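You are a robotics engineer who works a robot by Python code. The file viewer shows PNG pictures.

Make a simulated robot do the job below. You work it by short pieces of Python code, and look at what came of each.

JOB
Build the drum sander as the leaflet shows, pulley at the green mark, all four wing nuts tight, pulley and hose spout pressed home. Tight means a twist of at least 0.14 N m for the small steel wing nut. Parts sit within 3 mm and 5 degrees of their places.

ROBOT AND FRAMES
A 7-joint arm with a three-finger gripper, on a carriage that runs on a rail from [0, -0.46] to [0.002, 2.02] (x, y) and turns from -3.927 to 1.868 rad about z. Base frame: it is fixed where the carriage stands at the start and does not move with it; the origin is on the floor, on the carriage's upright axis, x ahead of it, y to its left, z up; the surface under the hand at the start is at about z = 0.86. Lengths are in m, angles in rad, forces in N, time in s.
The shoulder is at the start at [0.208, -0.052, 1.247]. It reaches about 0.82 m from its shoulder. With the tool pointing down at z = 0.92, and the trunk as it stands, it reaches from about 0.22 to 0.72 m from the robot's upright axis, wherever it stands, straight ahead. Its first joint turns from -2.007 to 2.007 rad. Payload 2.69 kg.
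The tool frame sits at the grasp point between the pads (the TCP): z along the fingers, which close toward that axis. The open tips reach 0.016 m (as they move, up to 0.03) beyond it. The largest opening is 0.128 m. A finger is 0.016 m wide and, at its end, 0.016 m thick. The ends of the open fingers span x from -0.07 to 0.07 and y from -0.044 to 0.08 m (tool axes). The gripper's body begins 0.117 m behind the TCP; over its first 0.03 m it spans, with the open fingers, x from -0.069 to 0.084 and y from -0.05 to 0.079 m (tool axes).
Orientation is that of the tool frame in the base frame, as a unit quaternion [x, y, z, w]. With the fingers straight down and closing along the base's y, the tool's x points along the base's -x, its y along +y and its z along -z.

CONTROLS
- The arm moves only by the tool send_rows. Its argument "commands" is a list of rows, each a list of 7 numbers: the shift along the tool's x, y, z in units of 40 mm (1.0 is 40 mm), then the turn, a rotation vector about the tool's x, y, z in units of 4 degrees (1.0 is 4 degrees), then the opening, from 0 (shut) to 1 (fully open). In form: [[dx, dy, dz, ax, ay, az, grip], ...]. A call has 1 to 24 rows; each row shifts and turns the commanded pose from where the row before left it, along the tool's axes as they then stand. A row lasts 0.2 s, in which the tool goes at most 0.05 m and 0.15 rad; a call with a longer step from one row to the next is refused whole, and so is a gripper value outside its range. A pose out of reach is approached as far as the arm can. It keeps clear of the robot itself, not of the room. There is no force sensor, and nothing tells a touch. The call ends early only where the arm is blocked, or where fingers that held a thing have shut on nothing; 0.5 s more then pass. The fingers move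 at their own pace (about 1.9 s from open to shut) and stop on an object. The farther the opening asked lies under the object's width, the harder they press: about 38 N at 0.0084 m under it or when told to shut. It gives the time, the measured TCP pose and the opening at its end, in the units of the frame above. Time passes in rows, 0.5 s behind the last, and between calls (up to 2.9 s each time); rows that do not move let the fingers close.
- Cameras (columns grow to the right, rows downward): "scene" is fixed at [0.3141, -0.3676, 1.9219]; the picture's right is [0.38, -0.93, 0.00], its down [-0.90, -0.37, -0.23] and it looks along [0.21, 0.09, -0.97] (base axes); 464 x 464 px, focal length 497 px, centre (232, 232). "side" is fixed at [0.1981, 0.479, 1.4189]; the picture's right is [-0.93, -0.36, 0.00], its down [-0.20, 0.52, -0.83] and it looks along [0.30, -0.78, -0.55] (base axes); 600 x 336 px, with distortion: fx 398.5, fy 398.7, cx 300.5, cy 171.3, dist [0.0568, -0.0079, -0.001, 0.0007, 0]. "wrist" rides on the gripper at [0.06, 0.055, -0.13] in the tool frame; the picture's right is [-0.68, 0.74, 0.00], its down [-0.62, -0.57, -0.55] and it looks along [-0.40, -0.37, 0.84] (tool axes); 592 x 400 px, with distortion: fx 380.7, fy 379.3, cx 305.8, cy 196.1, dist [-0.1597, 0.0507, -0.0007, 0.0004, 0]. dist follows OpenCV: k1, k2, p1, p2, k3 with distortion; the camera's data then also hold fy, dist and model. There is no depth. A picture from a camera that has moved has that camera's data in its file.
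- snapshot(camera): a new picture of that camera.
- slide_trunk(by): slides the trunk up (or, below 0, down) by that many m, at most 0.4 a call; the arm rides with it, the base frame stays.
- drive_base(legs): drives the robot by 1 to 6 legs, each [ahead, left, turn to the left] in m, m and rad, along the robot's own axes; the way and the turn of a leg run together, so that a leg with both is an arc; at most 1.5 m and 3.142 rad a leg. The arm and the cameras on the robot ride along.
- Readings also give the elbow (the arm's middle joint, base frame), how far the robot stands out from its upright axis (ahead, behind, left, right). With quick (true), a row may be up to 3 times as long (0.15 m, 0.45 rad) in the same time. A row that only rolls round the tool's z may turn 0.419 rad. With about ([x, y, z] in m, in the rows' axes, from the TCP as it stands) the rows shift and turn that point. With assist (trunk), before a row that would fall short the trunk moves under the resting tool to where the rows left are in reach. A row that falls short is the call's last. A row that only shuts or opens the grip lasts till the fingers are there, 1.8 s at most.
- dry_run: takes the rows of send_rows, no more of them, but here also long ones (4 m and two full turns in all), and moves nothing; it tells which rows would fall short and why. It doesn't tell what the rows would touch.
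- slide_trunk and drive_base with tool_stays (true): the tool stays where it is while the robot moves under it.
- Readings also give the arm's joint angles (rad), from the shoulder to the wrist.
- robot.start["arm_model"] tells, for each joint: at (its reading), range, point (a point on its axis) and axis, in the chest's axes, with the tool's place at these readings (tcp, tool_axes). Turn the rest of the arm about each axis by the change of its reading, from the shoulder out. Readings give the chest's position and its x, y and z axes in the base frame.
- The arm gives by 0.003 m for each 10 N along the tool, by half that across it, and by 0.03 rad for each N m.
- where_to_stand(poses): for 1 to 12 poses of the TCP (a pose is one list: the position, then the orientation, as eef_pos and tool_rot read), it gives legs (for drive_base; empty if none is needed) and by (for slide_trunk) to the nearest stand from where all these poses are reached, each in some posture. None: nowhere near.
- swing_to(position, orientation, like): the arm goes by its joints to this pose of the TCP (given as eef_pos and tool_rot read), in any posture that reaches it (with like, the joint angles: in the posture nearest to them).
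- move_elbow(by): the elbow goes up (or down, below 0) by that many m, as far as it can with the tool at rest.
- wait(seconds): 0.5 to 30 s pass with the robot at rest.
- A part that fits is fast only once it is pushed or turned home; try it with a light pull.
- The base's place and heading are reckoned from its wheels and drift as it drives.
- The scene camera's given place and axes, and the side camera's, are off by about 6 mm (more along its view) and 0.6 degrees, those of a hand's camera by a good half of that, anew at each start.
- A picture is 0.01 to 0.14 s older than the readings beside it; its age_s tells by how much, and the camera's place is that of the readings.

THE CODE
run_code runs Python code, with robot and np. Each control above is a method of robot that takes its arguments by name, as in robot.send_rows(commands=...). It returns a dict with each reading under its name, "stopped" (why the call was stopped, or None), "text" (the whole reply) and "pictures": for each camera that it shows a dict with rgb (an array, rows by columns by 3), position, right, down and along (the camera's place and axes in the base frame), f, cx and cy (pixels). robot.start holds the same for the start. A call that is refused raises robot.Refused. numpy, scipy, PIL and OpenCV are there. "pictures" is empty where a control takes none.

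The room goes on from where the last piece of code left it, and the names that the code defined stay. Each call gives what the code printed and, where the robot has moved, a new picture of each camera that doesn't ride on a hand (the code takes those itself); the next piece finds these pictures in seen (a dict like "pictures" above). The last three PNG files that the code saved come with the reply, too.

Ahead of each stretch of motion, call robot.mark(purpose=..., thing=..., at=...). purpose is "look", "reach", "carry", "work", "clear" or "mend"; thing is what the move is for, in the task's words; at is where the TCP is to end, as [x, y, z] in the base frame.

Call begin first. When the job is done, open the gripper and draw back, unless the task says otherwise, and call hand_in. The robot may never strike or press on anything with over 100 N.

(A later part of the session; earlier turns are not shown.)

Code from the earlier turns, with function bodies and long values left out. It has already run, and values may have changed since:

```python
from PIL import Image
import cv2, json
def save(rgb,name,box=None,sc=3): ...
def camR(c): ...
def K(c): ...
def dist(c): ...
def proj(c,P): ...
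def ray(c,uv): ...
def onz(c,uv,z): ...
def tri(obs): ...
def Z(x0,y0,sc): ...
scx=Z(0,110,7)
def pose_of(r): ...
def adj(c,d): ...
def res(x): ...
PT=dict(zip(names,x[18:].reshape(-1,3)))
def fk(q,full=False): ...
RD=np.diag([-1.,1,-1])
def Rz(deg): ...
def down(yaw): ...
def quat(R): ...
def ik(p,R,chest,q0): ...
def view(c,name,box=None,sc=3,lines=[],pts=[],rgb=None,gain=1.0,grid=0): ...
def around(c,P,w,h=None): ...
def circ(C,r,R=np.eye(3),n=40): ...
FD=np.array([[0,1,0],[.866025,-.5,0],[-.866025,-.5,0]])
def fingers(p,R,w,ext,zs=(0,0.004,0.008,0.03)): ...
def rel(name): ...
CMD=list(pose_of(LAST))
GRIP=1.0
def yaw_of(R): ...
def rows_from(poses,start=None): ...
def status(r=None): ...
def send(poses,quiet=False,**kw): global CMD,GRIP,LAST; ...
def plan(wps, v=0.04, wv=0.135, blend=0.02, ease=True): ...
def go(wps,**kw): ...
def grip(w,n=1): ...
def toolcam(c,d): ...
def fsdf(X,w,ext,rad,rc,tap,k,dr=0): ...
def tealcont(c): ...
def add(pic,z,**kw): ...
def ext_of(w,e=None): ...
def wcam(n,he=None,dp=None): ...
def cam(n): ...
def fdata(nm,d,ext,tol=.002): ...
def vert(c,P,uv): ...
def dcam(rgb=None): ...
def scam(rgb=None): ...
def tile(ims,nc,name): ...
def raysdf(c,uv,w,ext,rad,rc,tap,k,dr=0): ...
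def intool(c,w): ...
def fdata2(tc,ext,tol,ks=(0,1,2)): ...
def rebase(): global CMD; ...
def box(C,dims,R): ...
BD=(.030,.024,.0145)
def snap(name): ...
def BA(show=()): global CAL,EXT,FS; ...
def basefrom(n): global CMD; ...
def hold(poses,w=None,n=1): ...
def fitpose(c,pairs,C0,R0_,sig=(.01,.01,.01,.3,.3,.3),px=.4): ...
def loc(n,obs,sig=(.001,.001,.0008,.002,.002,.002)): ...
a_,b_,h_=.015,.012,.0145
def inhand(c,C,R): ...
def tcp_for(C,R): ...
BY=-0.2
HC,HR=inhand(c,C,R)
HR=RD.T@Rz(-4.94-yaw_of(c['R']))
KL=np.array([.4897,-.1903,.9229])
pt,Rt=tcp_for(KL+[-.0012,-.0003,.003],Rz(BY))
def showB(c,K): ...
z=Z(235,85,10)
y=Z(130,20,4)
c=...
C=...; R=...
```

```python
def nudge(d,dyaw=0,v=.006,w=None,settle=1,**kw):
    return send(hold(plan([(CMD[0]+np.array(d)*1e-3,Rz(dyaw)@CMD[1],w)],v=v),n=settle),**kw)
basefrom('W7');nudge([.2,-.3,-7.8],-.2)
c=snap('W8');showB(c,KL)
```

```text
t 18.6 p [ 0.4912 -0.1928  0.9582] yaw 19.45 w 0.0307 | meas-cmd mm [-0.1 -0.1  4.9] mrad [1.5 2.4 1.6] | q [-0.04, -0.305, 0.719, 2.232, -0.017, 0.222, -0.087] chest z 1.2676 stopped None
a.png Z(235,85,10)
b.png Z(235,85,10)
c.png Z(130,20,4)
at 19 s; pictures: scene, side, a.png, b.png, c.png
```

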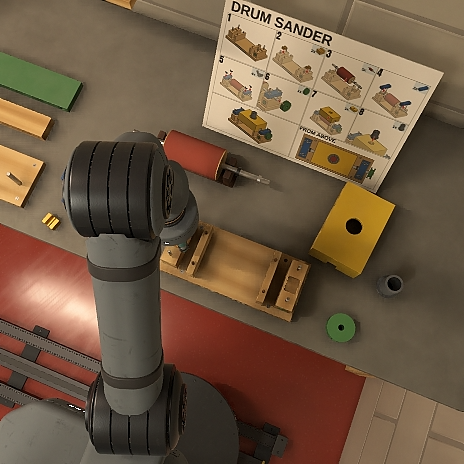

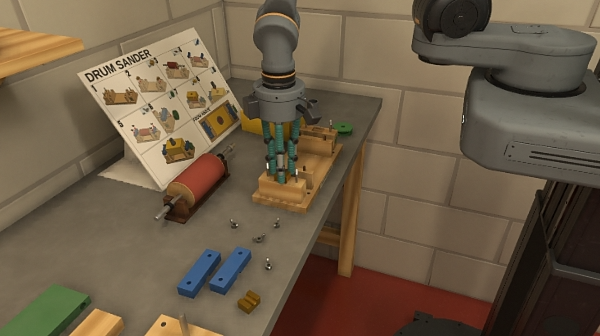

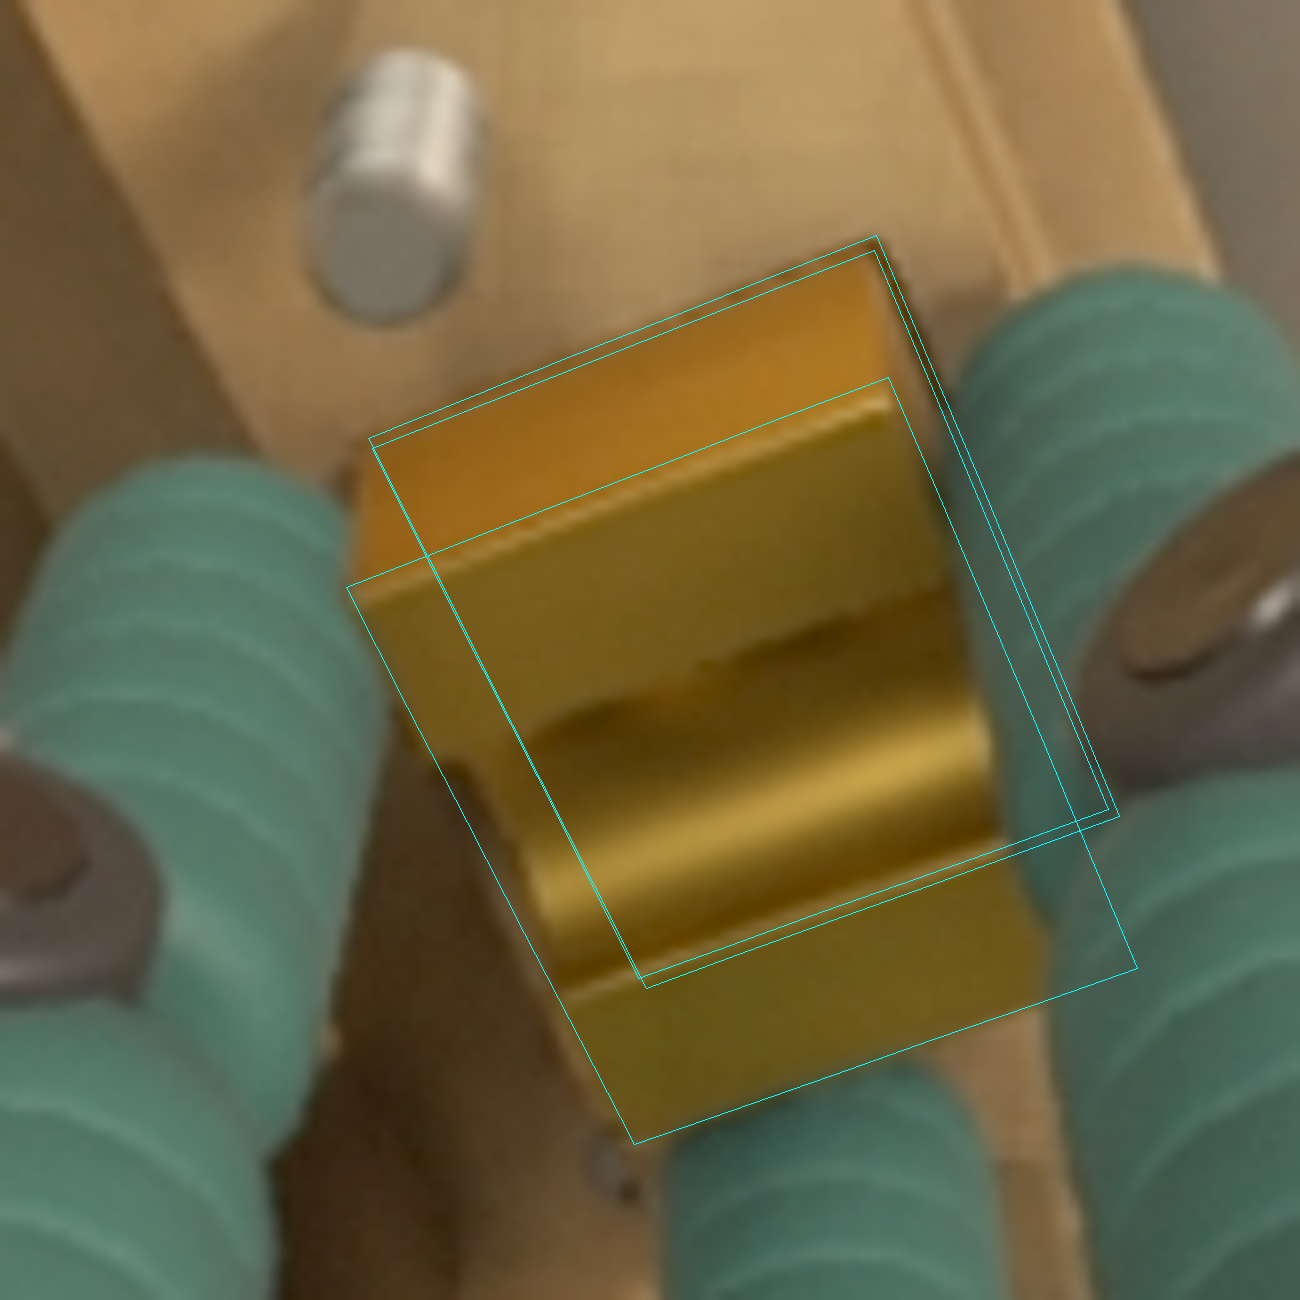

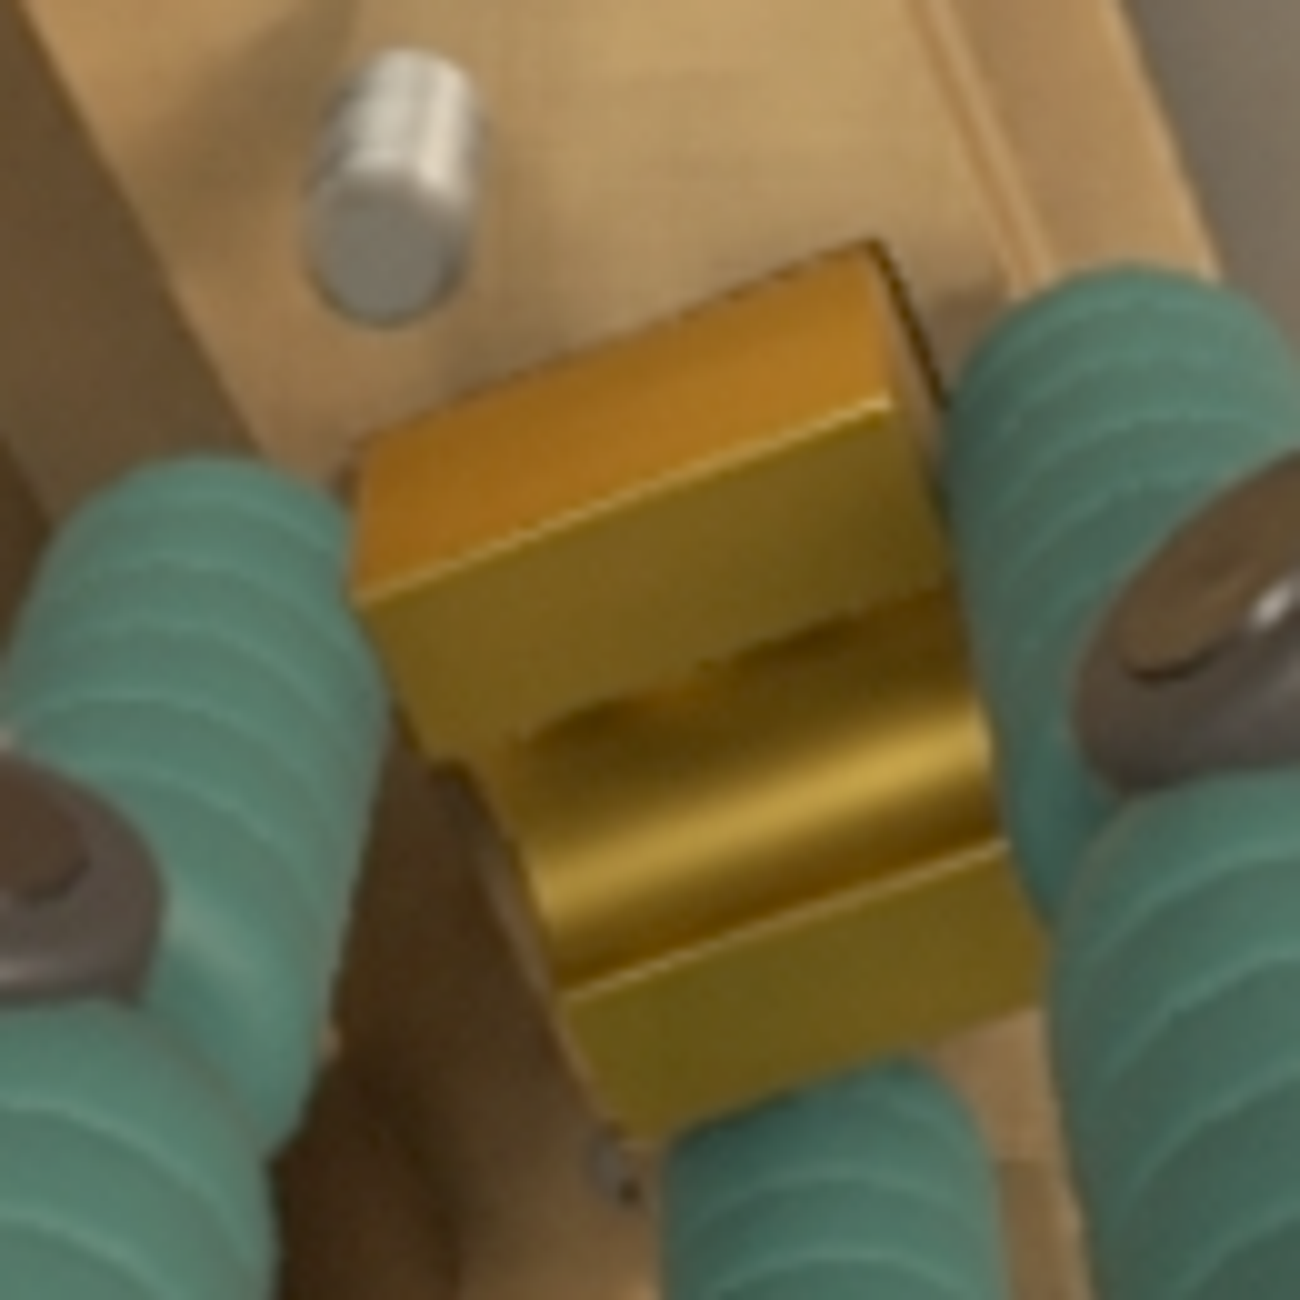

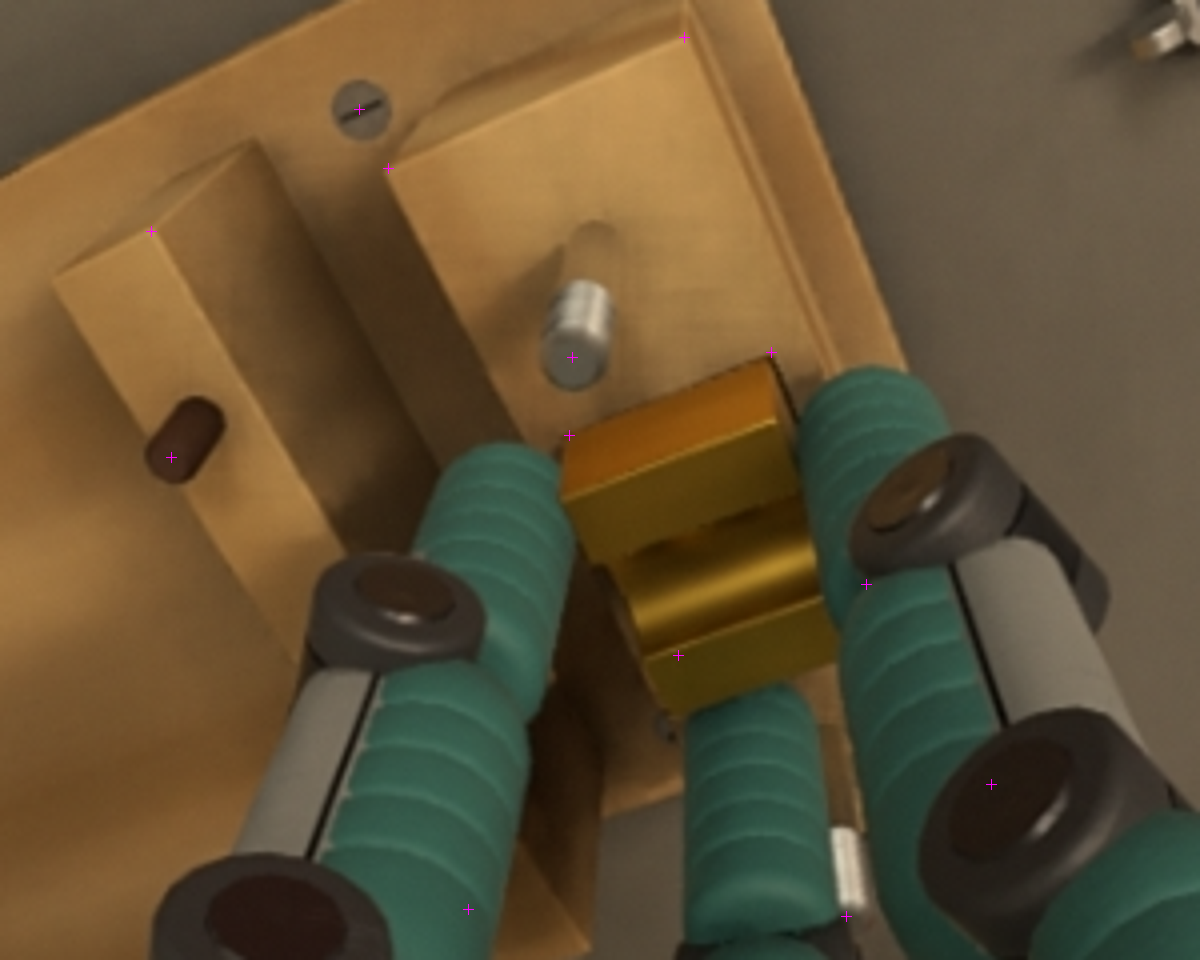

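```python
p_=CMD[0].copy()
send(hold([(p_+[0.0002,0.0001,.0037],CMD[1],GRIP),(p_+[0.0008,0.00045,.0037],CMD[1],GRIP)]))
c=snap('W9');showB(c,KL)
```

```text
t 19.3 p [ 0.4913 -0.1927  0.9582] yaw 19.45 w 0.0307 | meas-cmd mm [-0.8 -0.4  1.2] mrad [1.5 2.4 1.6] | q [-0.042, -0.305, 0.716, 2.238, -0.021, 0.216, -0.08] chest z 1.2669 stopped None
a.png Z(235,85,10)
b.png Z(235,85,10)
c.png Z(130,20,4)
at 19 s; pictures: scene, side, a.png, b.png, c.png
```

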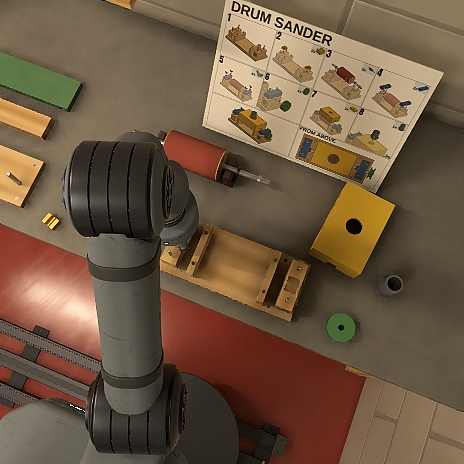

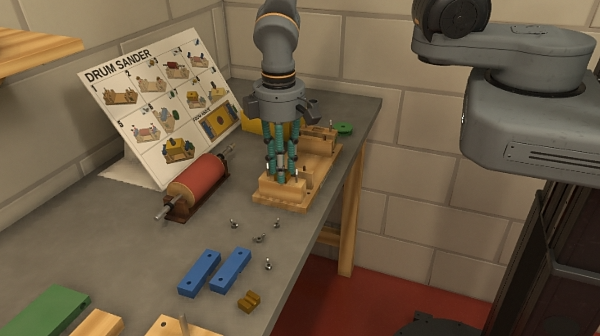

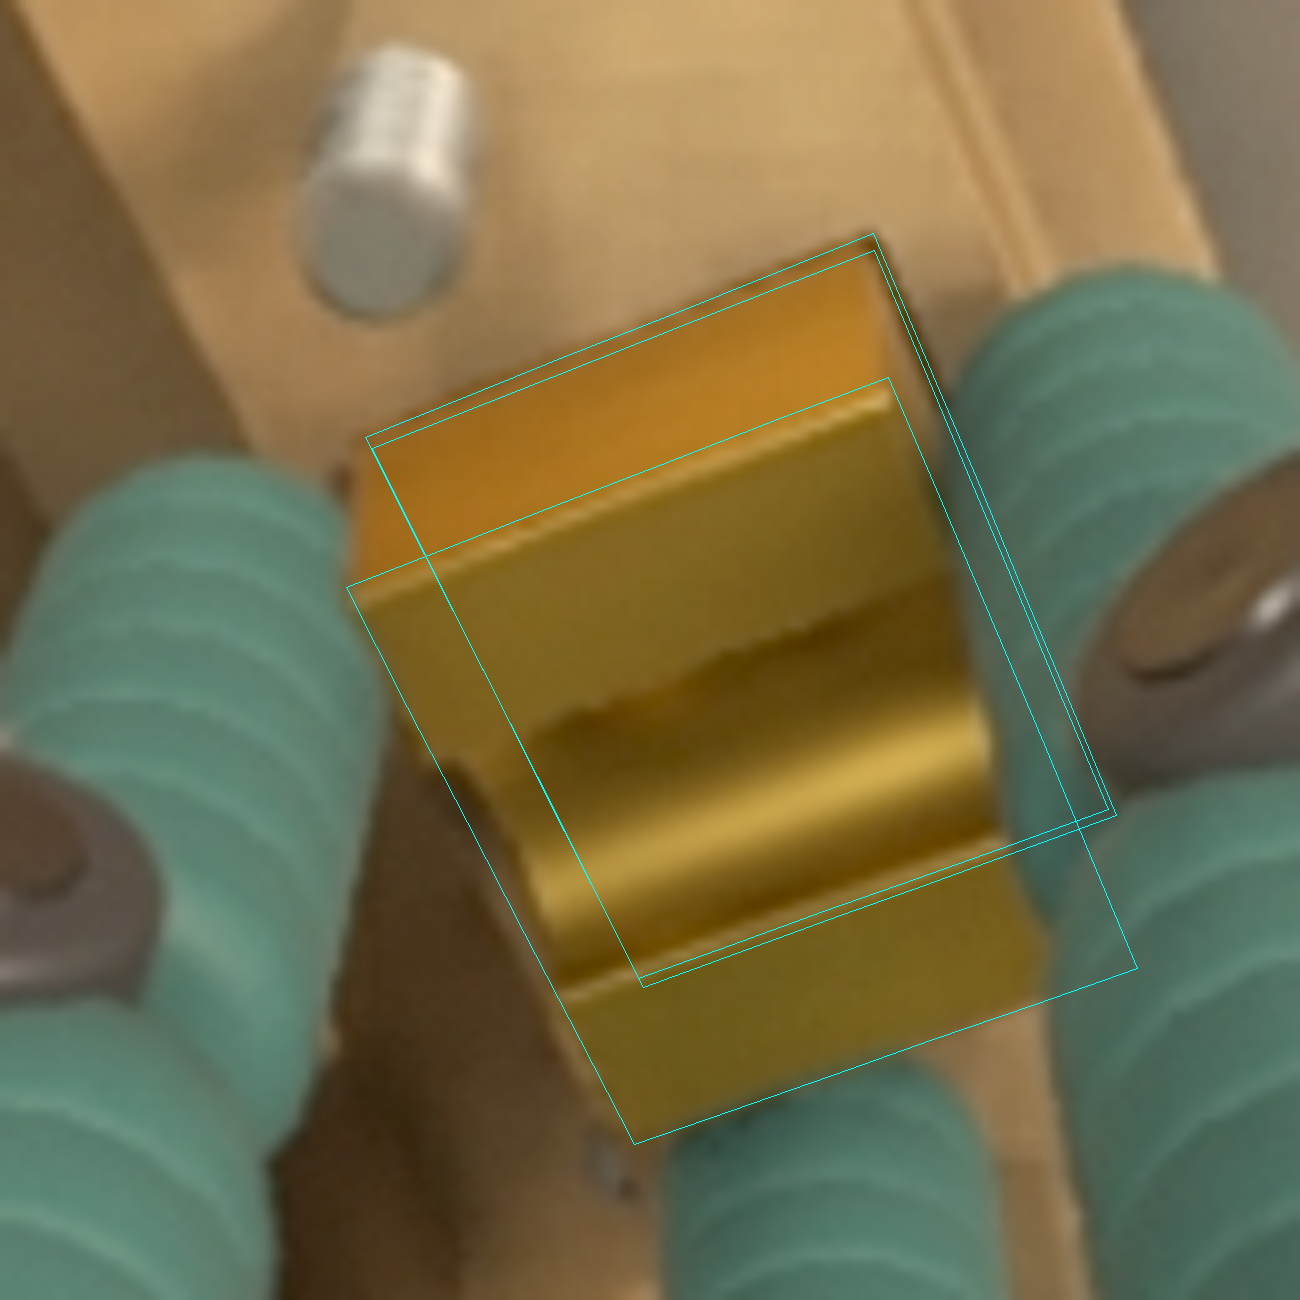

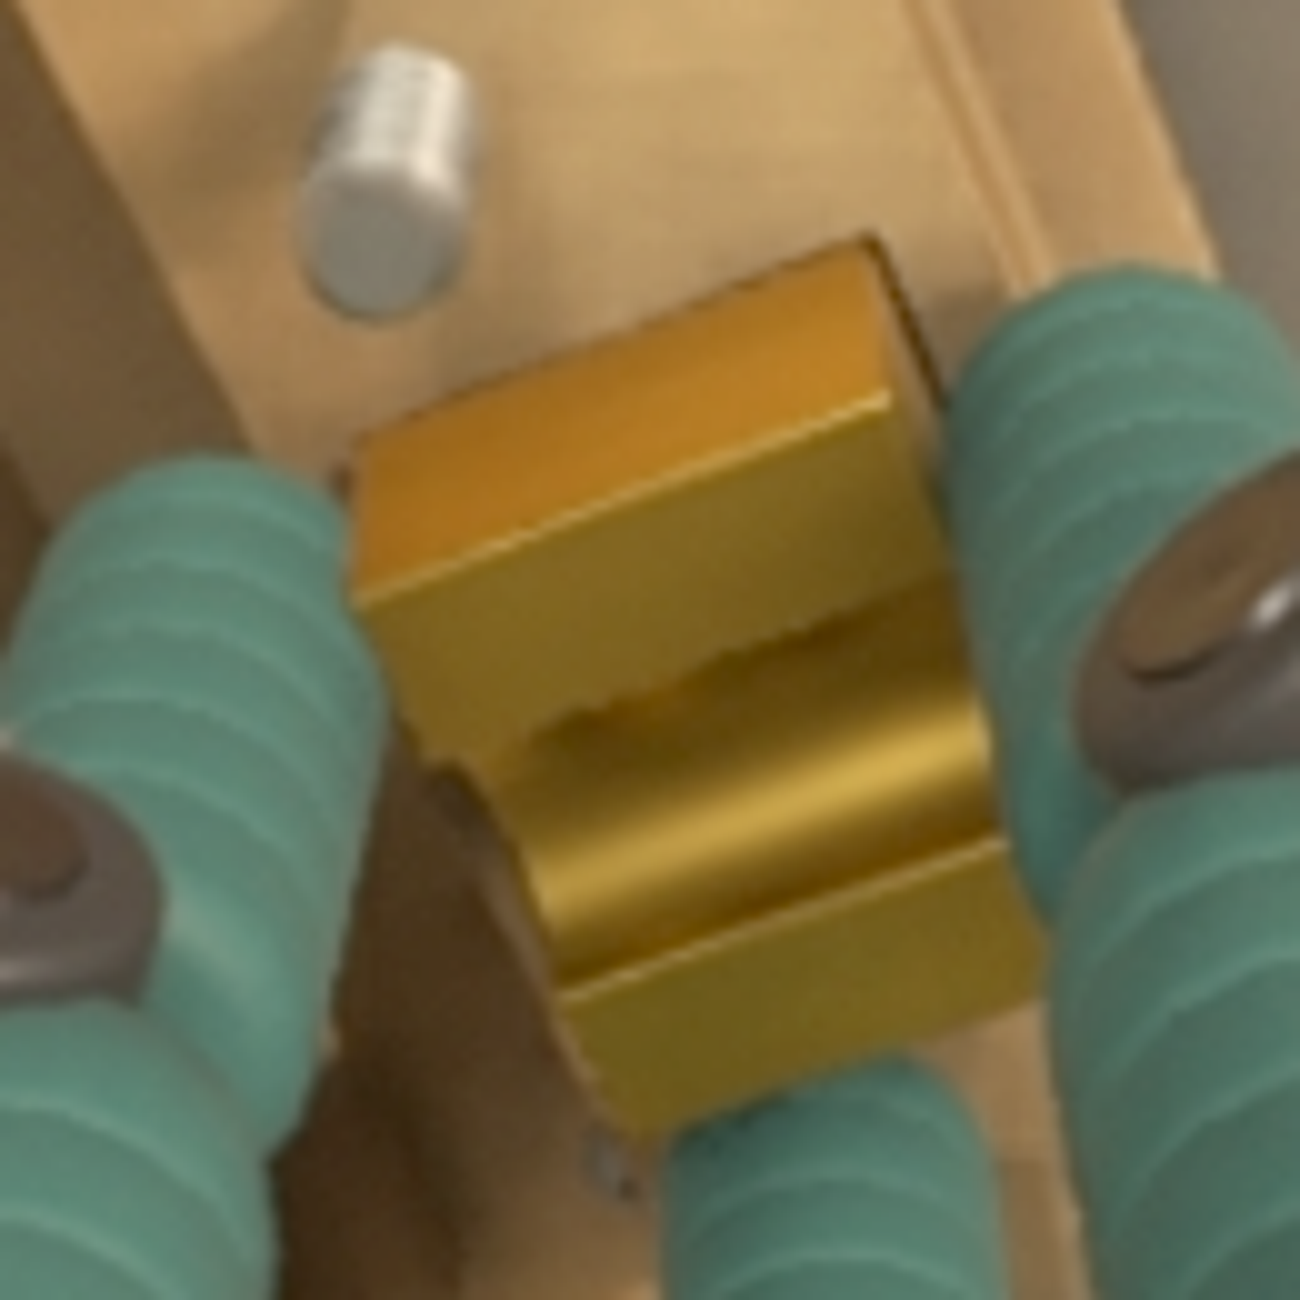

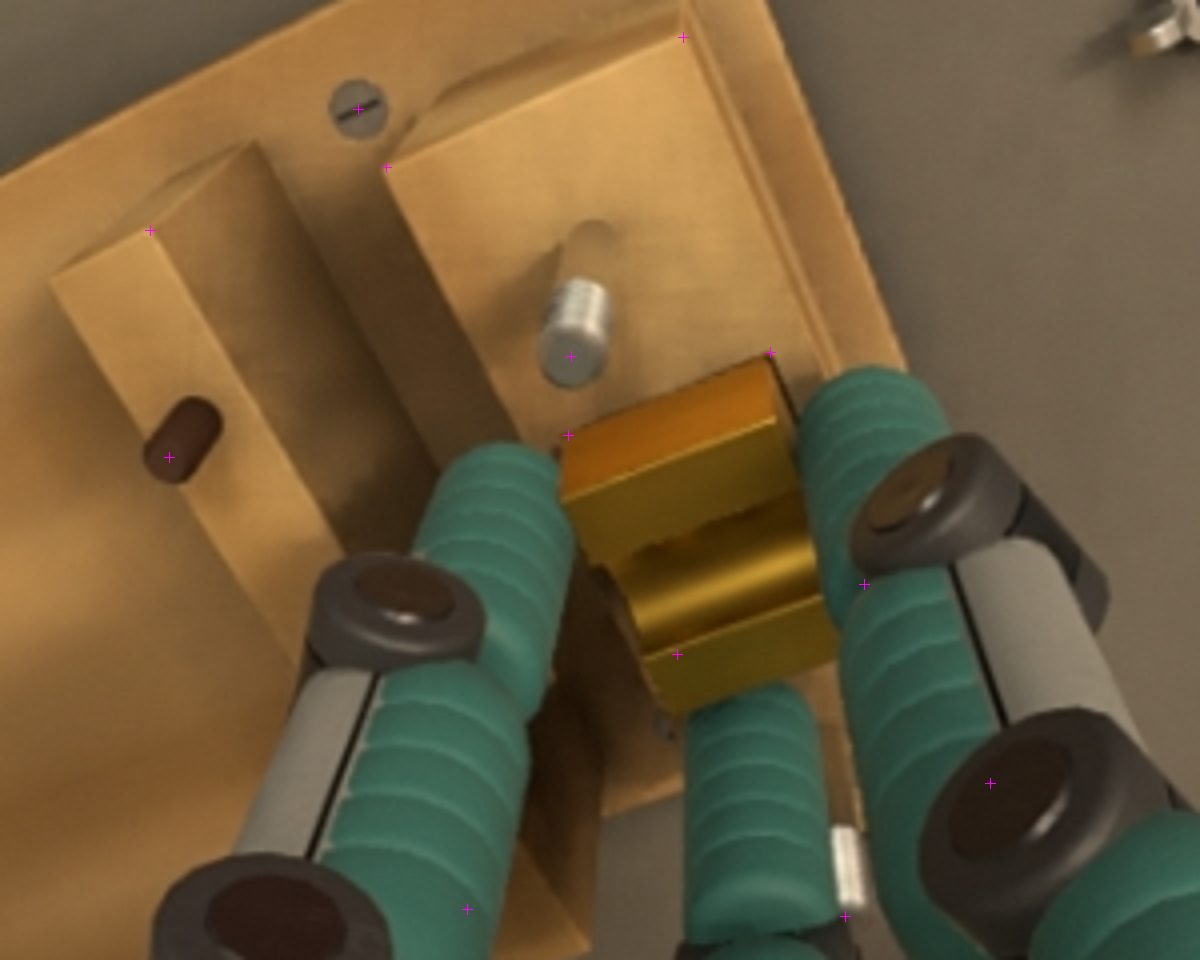

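```python
def rect(c,C,ex,ey,nx,ny,res=.0001):
    X,Y=np.meshgrid((np.arange(nx)-nx/2+.5)*res,(np.arange(ny)-ny/2+.5)*res);P=np.array(C)+X.reshape(-1,1)*np.array(ex)+Y.reshape(-1,1)*np.array(ey)
    u=(proj(c,P)-.5).reshape(ny,nx,2).astype(np.float32);return cv2.remap(c['rgb'],u[...,0],u[...,1],cv2.INTER_CUBIC)
ims=[]
for n in ['W7','W9']:
    a=rect(cam(n),KL+[-.010,0,0],[0,1,0],[1,0,0],1400,700,.000025);ims.append(Image.fromarray(a))
    if n=='W9':
        g=a[...,0].astype(float)
        for col in range(260,1180,100):
            v=g[60:200,col-30:col+30].mean(1);print('near',col,v[::10].round())
        for row in range(160,500,60):
            v=g[row-20:row+20,1120:1260].mean(0);print('right',row,v[::10].round())
tile(ims,1,'a.png')
```

```text
near 260 [126. 124. 123. 122. 120. 116. 112. 113. 116. 120. 123. 124. 125. 125.]
near 360 [120. 117. 115. 114. 110. 105. 104. 111. 119. 124. 127. 128. 130. 130.]
near 460 [110. 110. 110. 108. 103.  98.  99. 108. 118. 124. 127. 129. 131. 132.]
near 560 [118. 116. 116. 116. 114. 109. 107. 111. 118. 124. 128. 130. 132. 133.]
near 660 [143. 144. 145. 144. 139. 130. 122. 119. 121. 125. 129. 132. 134. 136.]
near 760 [154. 153. 152. 150. 146. 138. 128. 122. 123. 129. 132. 134. 136. 138.]
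near 860 [155. 154. 152. 150. 144. 134. 121. 116. 121. 130. 135. 138. 139. 140.]
near 960 [151. 148. 146. 144. 139. 128. 113. 109. 119. 131. 137. 140. 142. 143.]
near 1060 [158. 156. 155. 155. 151. 137. 118. 111. 120. 131. 138. 140. 142. 143.]
near 1160 [167. 166. 166. 166. 163. 149. 127. 108. 100. 101. 108. 115. 120. 121.]
right 160 [135. 133. 131. 126. 113.  90.  77.  90. 125. 151. 159. 158. 157. 157.]
right 220 [147. 146. 148. 146. 130. 102.  80.  85. 111. 132. 137. 138. 138. 139.]
right 280 [156. 153. 148. 139. 121.  92.  68.  69.  92. 110. 115. 114. 112. 111.]
right 340 [139. 133. 130. 123. 104.  76.  56.  58.  75.  88.  92.  92.  91.  91.]
right 400 [118. 117. 116. 111.  94.  68.  51.  54.  70.  81.  83.  80.  75.  70.]
right 460 [ 98. 100. 102.  98.  81.  57.  42.  41.  47.  50.  48.  45.  43.  44.]
at 19 s; pictures: a.png
```

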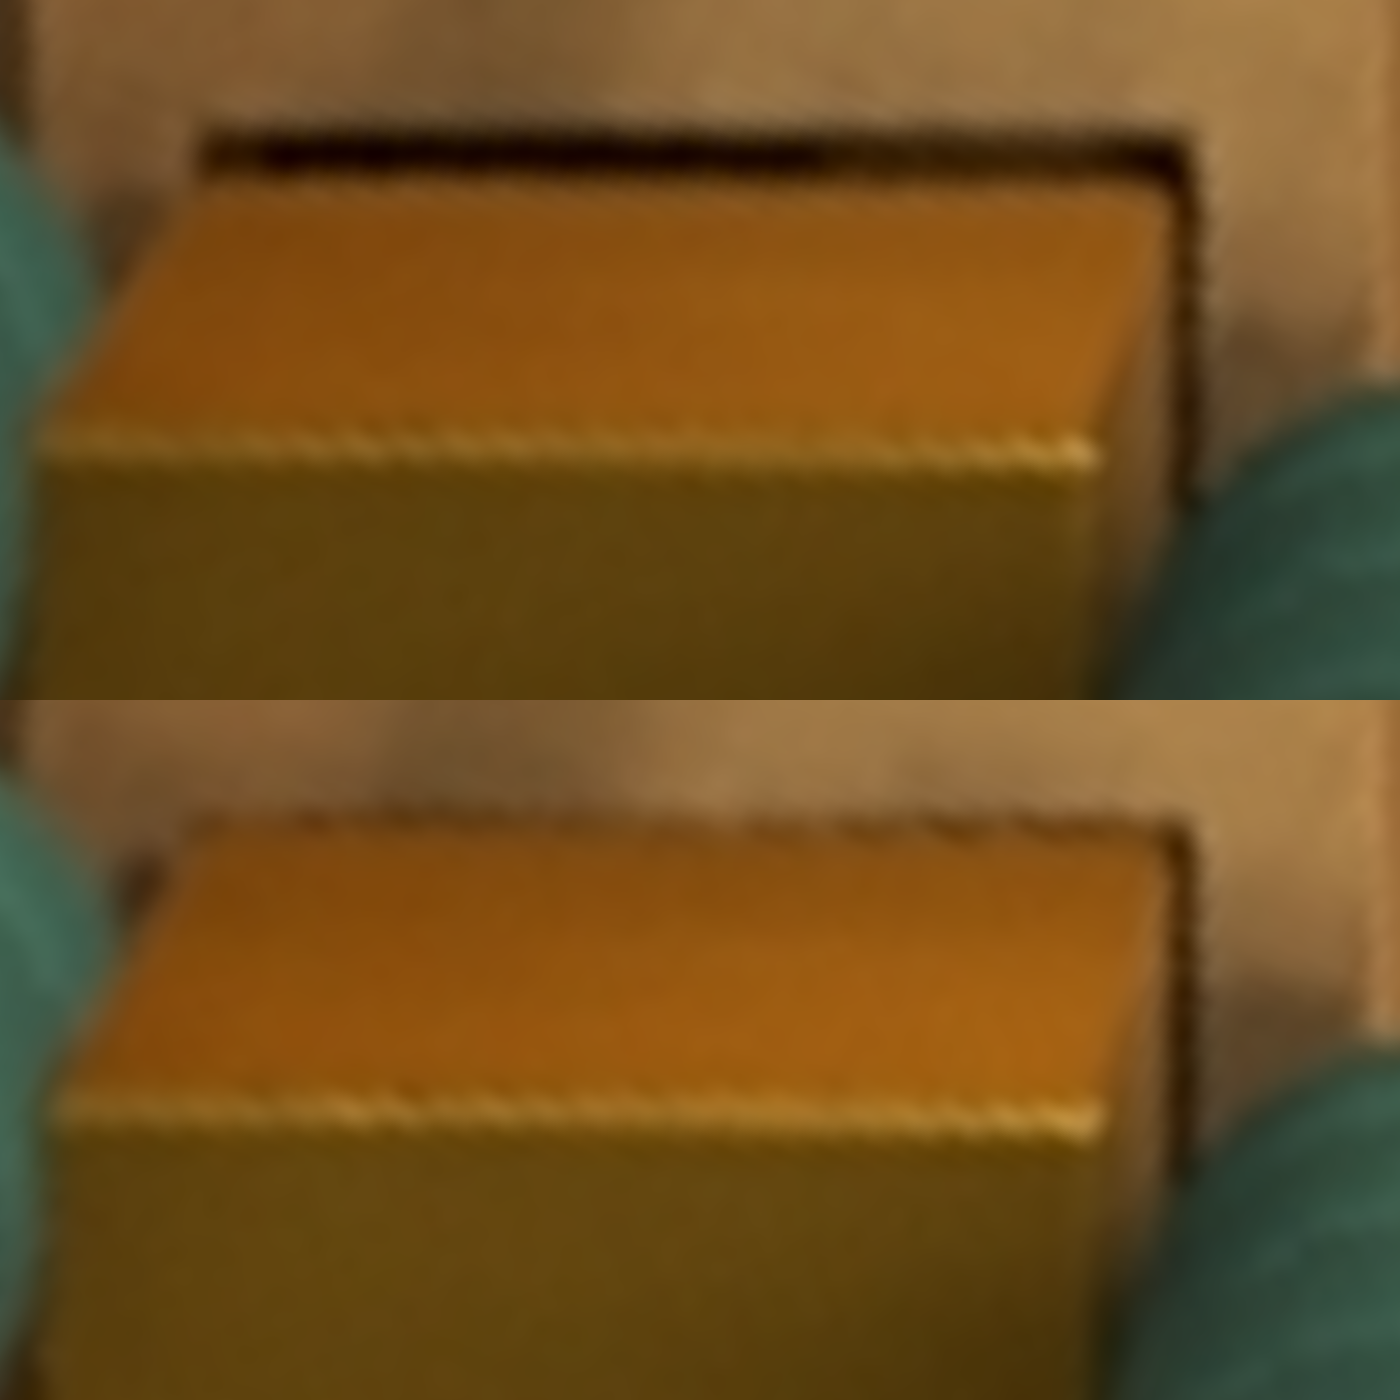

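```python
p_=CMD[0].copy()
send(hold([(p_+[0.0010,-0.0002,0],Rz(.3)@CMD[1],GRIP)]))
c=snap('W10');Image.fromarray(rect(c,KL+[-.005,0,0],[0,1,0],[1,0,0],1000,800,.00005)).save('a.png')
```

```text
t 19.9 p [ 0.4932 -0.1935  0.9577] yaw 19.45 w 0.0307 | meas-cmd mm [ 0.1 -1.   0.7] mrad [-0.5  2.1 -3.7] | q [-0.04, -0.305, 0.719, 2.238, -0.017, 0.213, -0.082] chest z 1.2669 stopped None
at 20 s; pictures: scene, side, a.png
```

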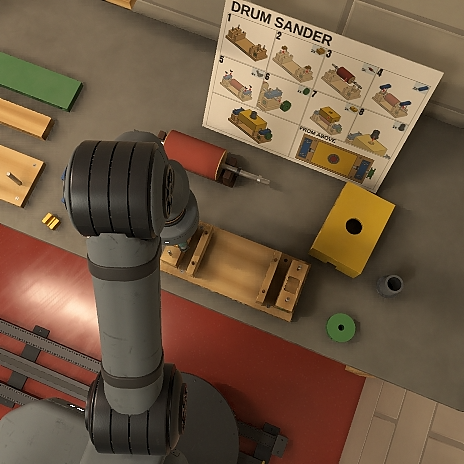

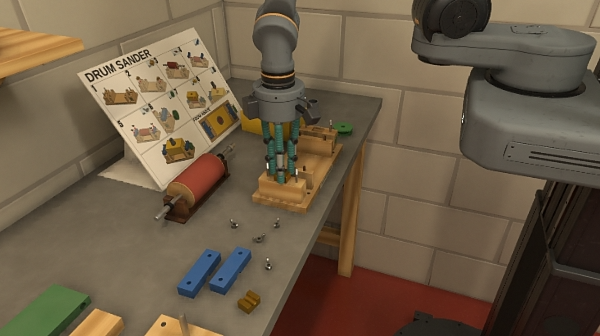

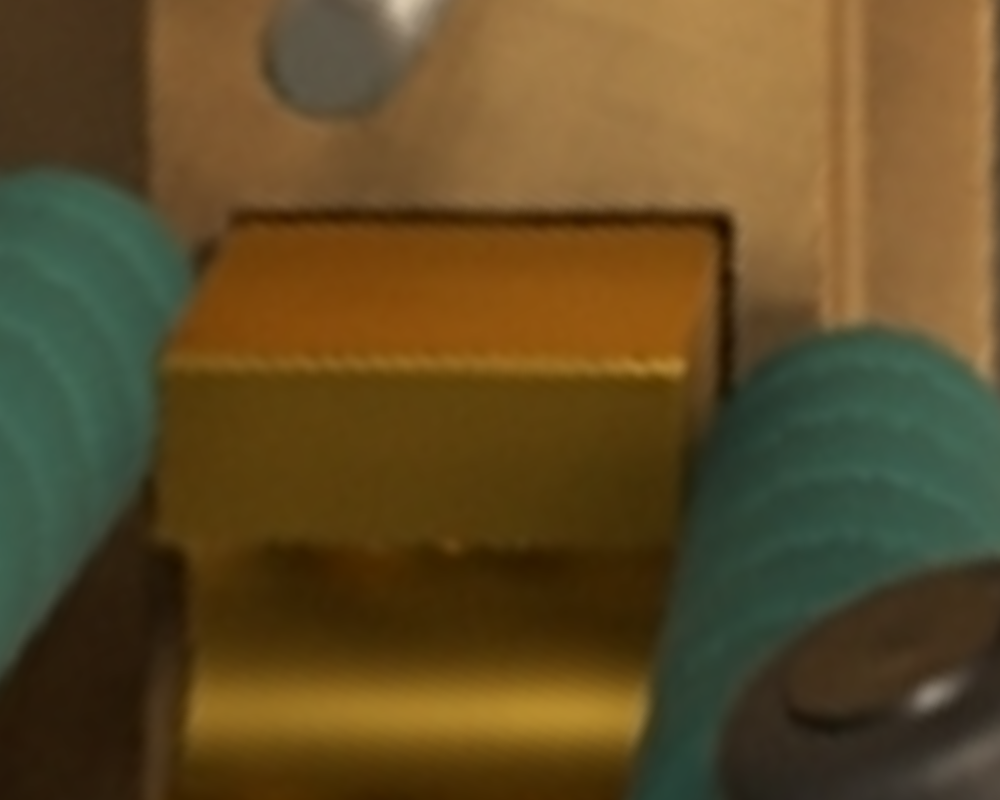

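```python
nudge([-.2,0.1,-4],0.2)
c=snap('W11');Image.fromarray(rect(c,KL+[-.005,0,0],[0,1,0],[1,0,0],1000,800,.00005)).save('a.png')
```

```text
t 20.8 p [ 0.4923 -0.1929  0.9555] yaw 19.93 w 0.0307 | meas-cmd mm [-0.6 -0.5  2.5] mrad [ 4.8 -5.1  1. ] | q [-0.035, -0.311, 0.726, 2.243, 0.002, 0.19, -0.096] chest z 1.267 stopped None
at 21 s; pictures: scene, side, a.png
```

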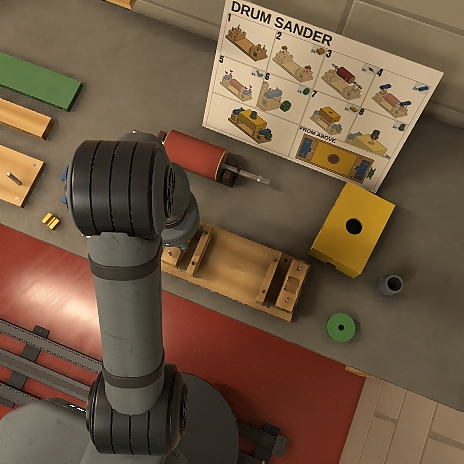

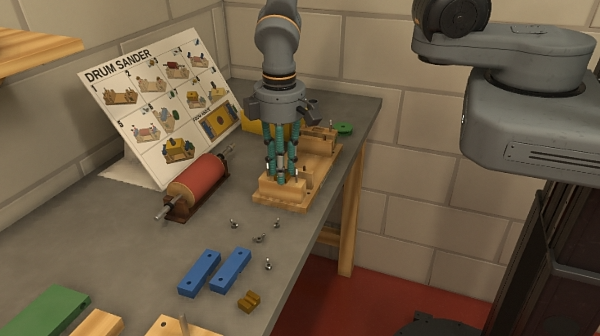

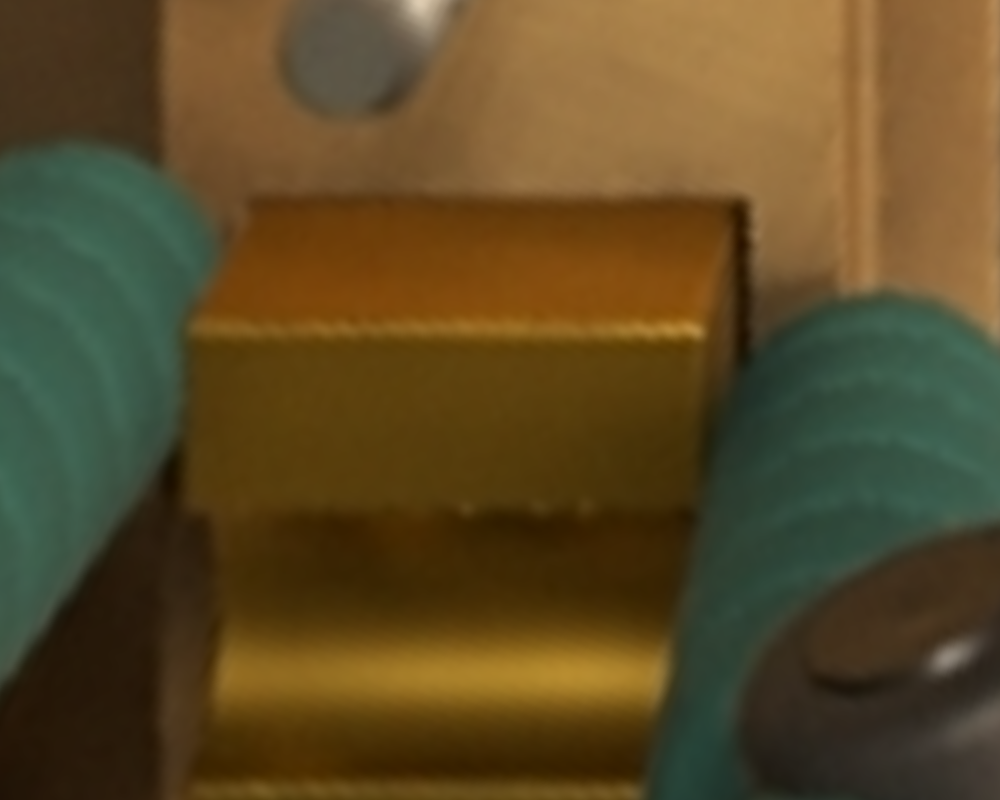

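```python
robot.mark(purpose='clear',thing='first brass bearing',at=[.49,-.193,1.0])
p_=CMD[0].copy()
send([(p_,CMD[1],.0355/.128),(p_+[-.0014,-.0002,.002],CMD[1],.0355/.128),(p_+[-.0014,-.0002,.004],CMD[1],.0355/.128)])
c=snap('W12');Image.fromarray(rect(c,KL+[-.0,0,0],[0,1,0],[1,0,0],1000,1000,.00006)).save('a.png');view(c,'b.png',(130,20,430,260),4,box(KL-[0,0,.0055],BD,Rz(BY))[1:2],pts=[PT[k] for k in PT if k[0] in 'kstpw'])
```

```text
t 22.1 p [ 0.4908 -0.1943  0.9559] yaw 19.70 w 0.036 | meas-cmd mm [-0.7 -1.7 -1.1] mrad [ 1.1  4.4 -2.9] | q [-0.037, -0.309, 0.723, 2.239, -0.007, 0.211, -0.096] chest z 1.267 stopped None
b.png Z(130,20,4)
at 22 s; pictures: scene, side, a.png, b.png
```

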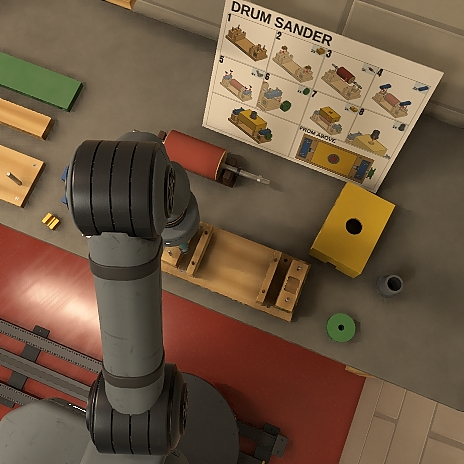

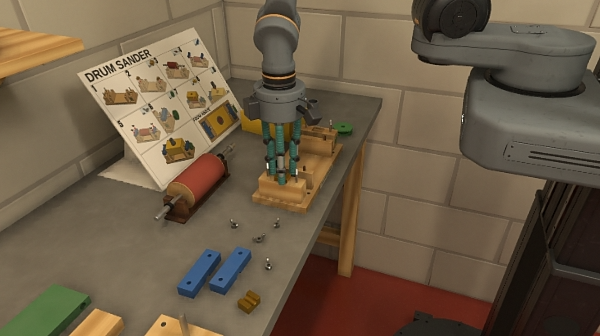

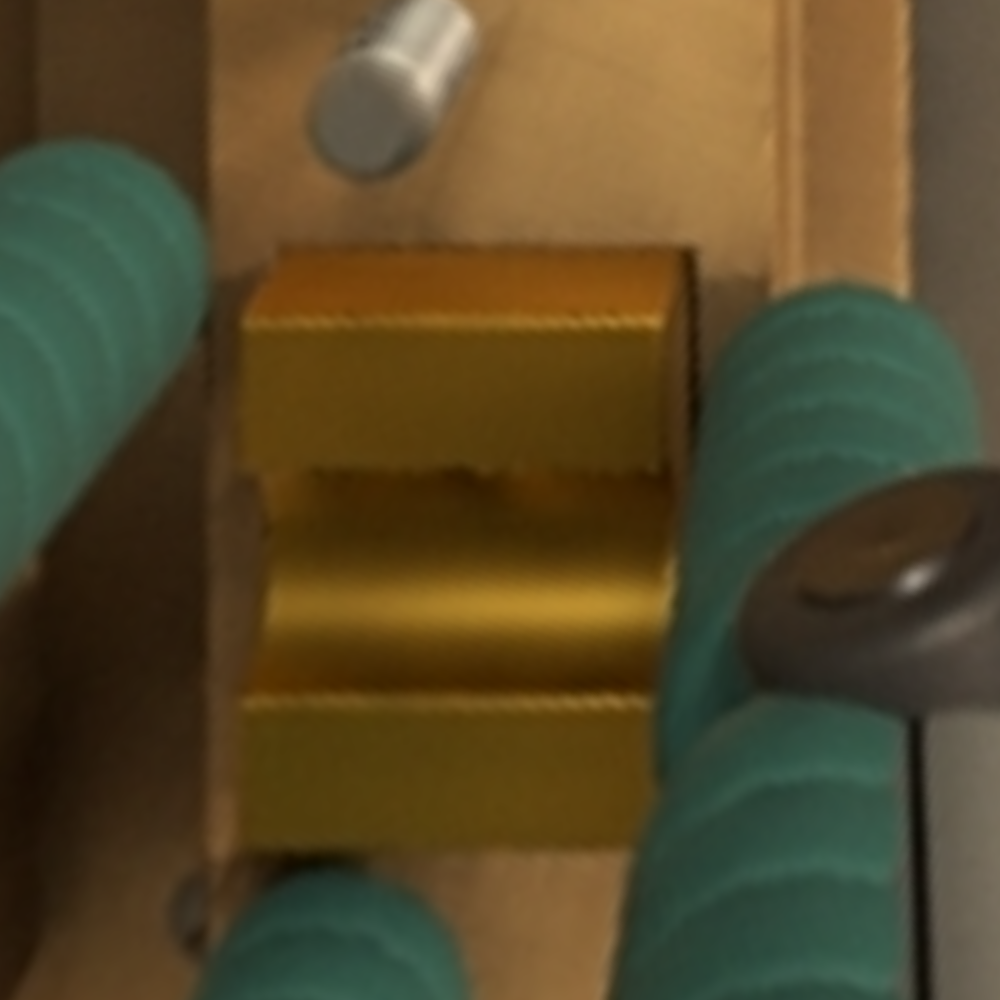

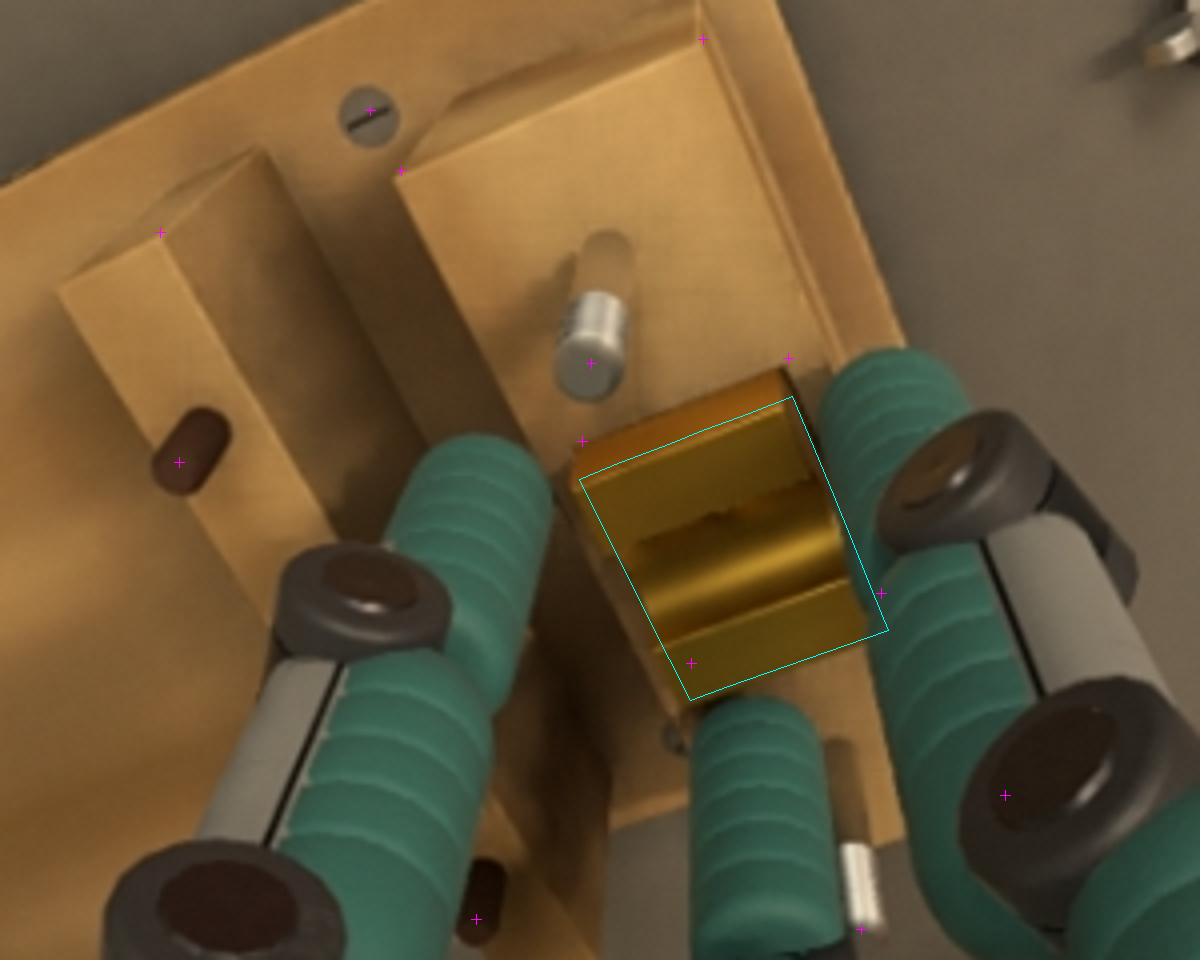

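```python
print(onz(cam('S'),[scx(291,775),scx(343,717),scx(418,775),scx(364,835)],.8748).mean(0))
b2=onz(cam('S'),[scx(291,775),scx(343,717),scx(418,775),scx(364,835)],.8748).mean(0)
robot.mark(purpose='reach',thing='second brass bearing',at=[b2[0],b2[1],0.8955])
p_=CMD[0].copy();Rg=down(54)
send(hold(plan([(p_+[-.0005,0,.05],None,None),(p_+[-.005,.03,.065],down(24),None),([b2[0]+.003,b2[1]-.02,.975],down(52),.046),([b2[0],b2[1],.925],Rg,.046)],v=.04,blend=.02)))
c=snap('W13');view(c,'a.png',(220,50,400,220),7,box([b2[0],b2[1],.8603],BD,Rz(74))[1:2]);view(c,'b.png',None,2.5,pts=list(PT.values()))
```

```text
[0.4343 0.0906 0.8748]
t 25.0 p [0.4337 0.0911 0.9254] yaw 53.85 w 0.0467 | meas-cmd mm [-0.6  0.5  0.4] mrad [ 3.6 -2.7 -2.7] | q [-0.494, -0.438, 0.983, 1.695, -0.14, 0.538, -0.14] chest z 1.267 stopped None
a.png Z(220,50,7)
b.png Z(0,0,2.5)
at 25 s; pictures: scene, side, a.png, b.png
```

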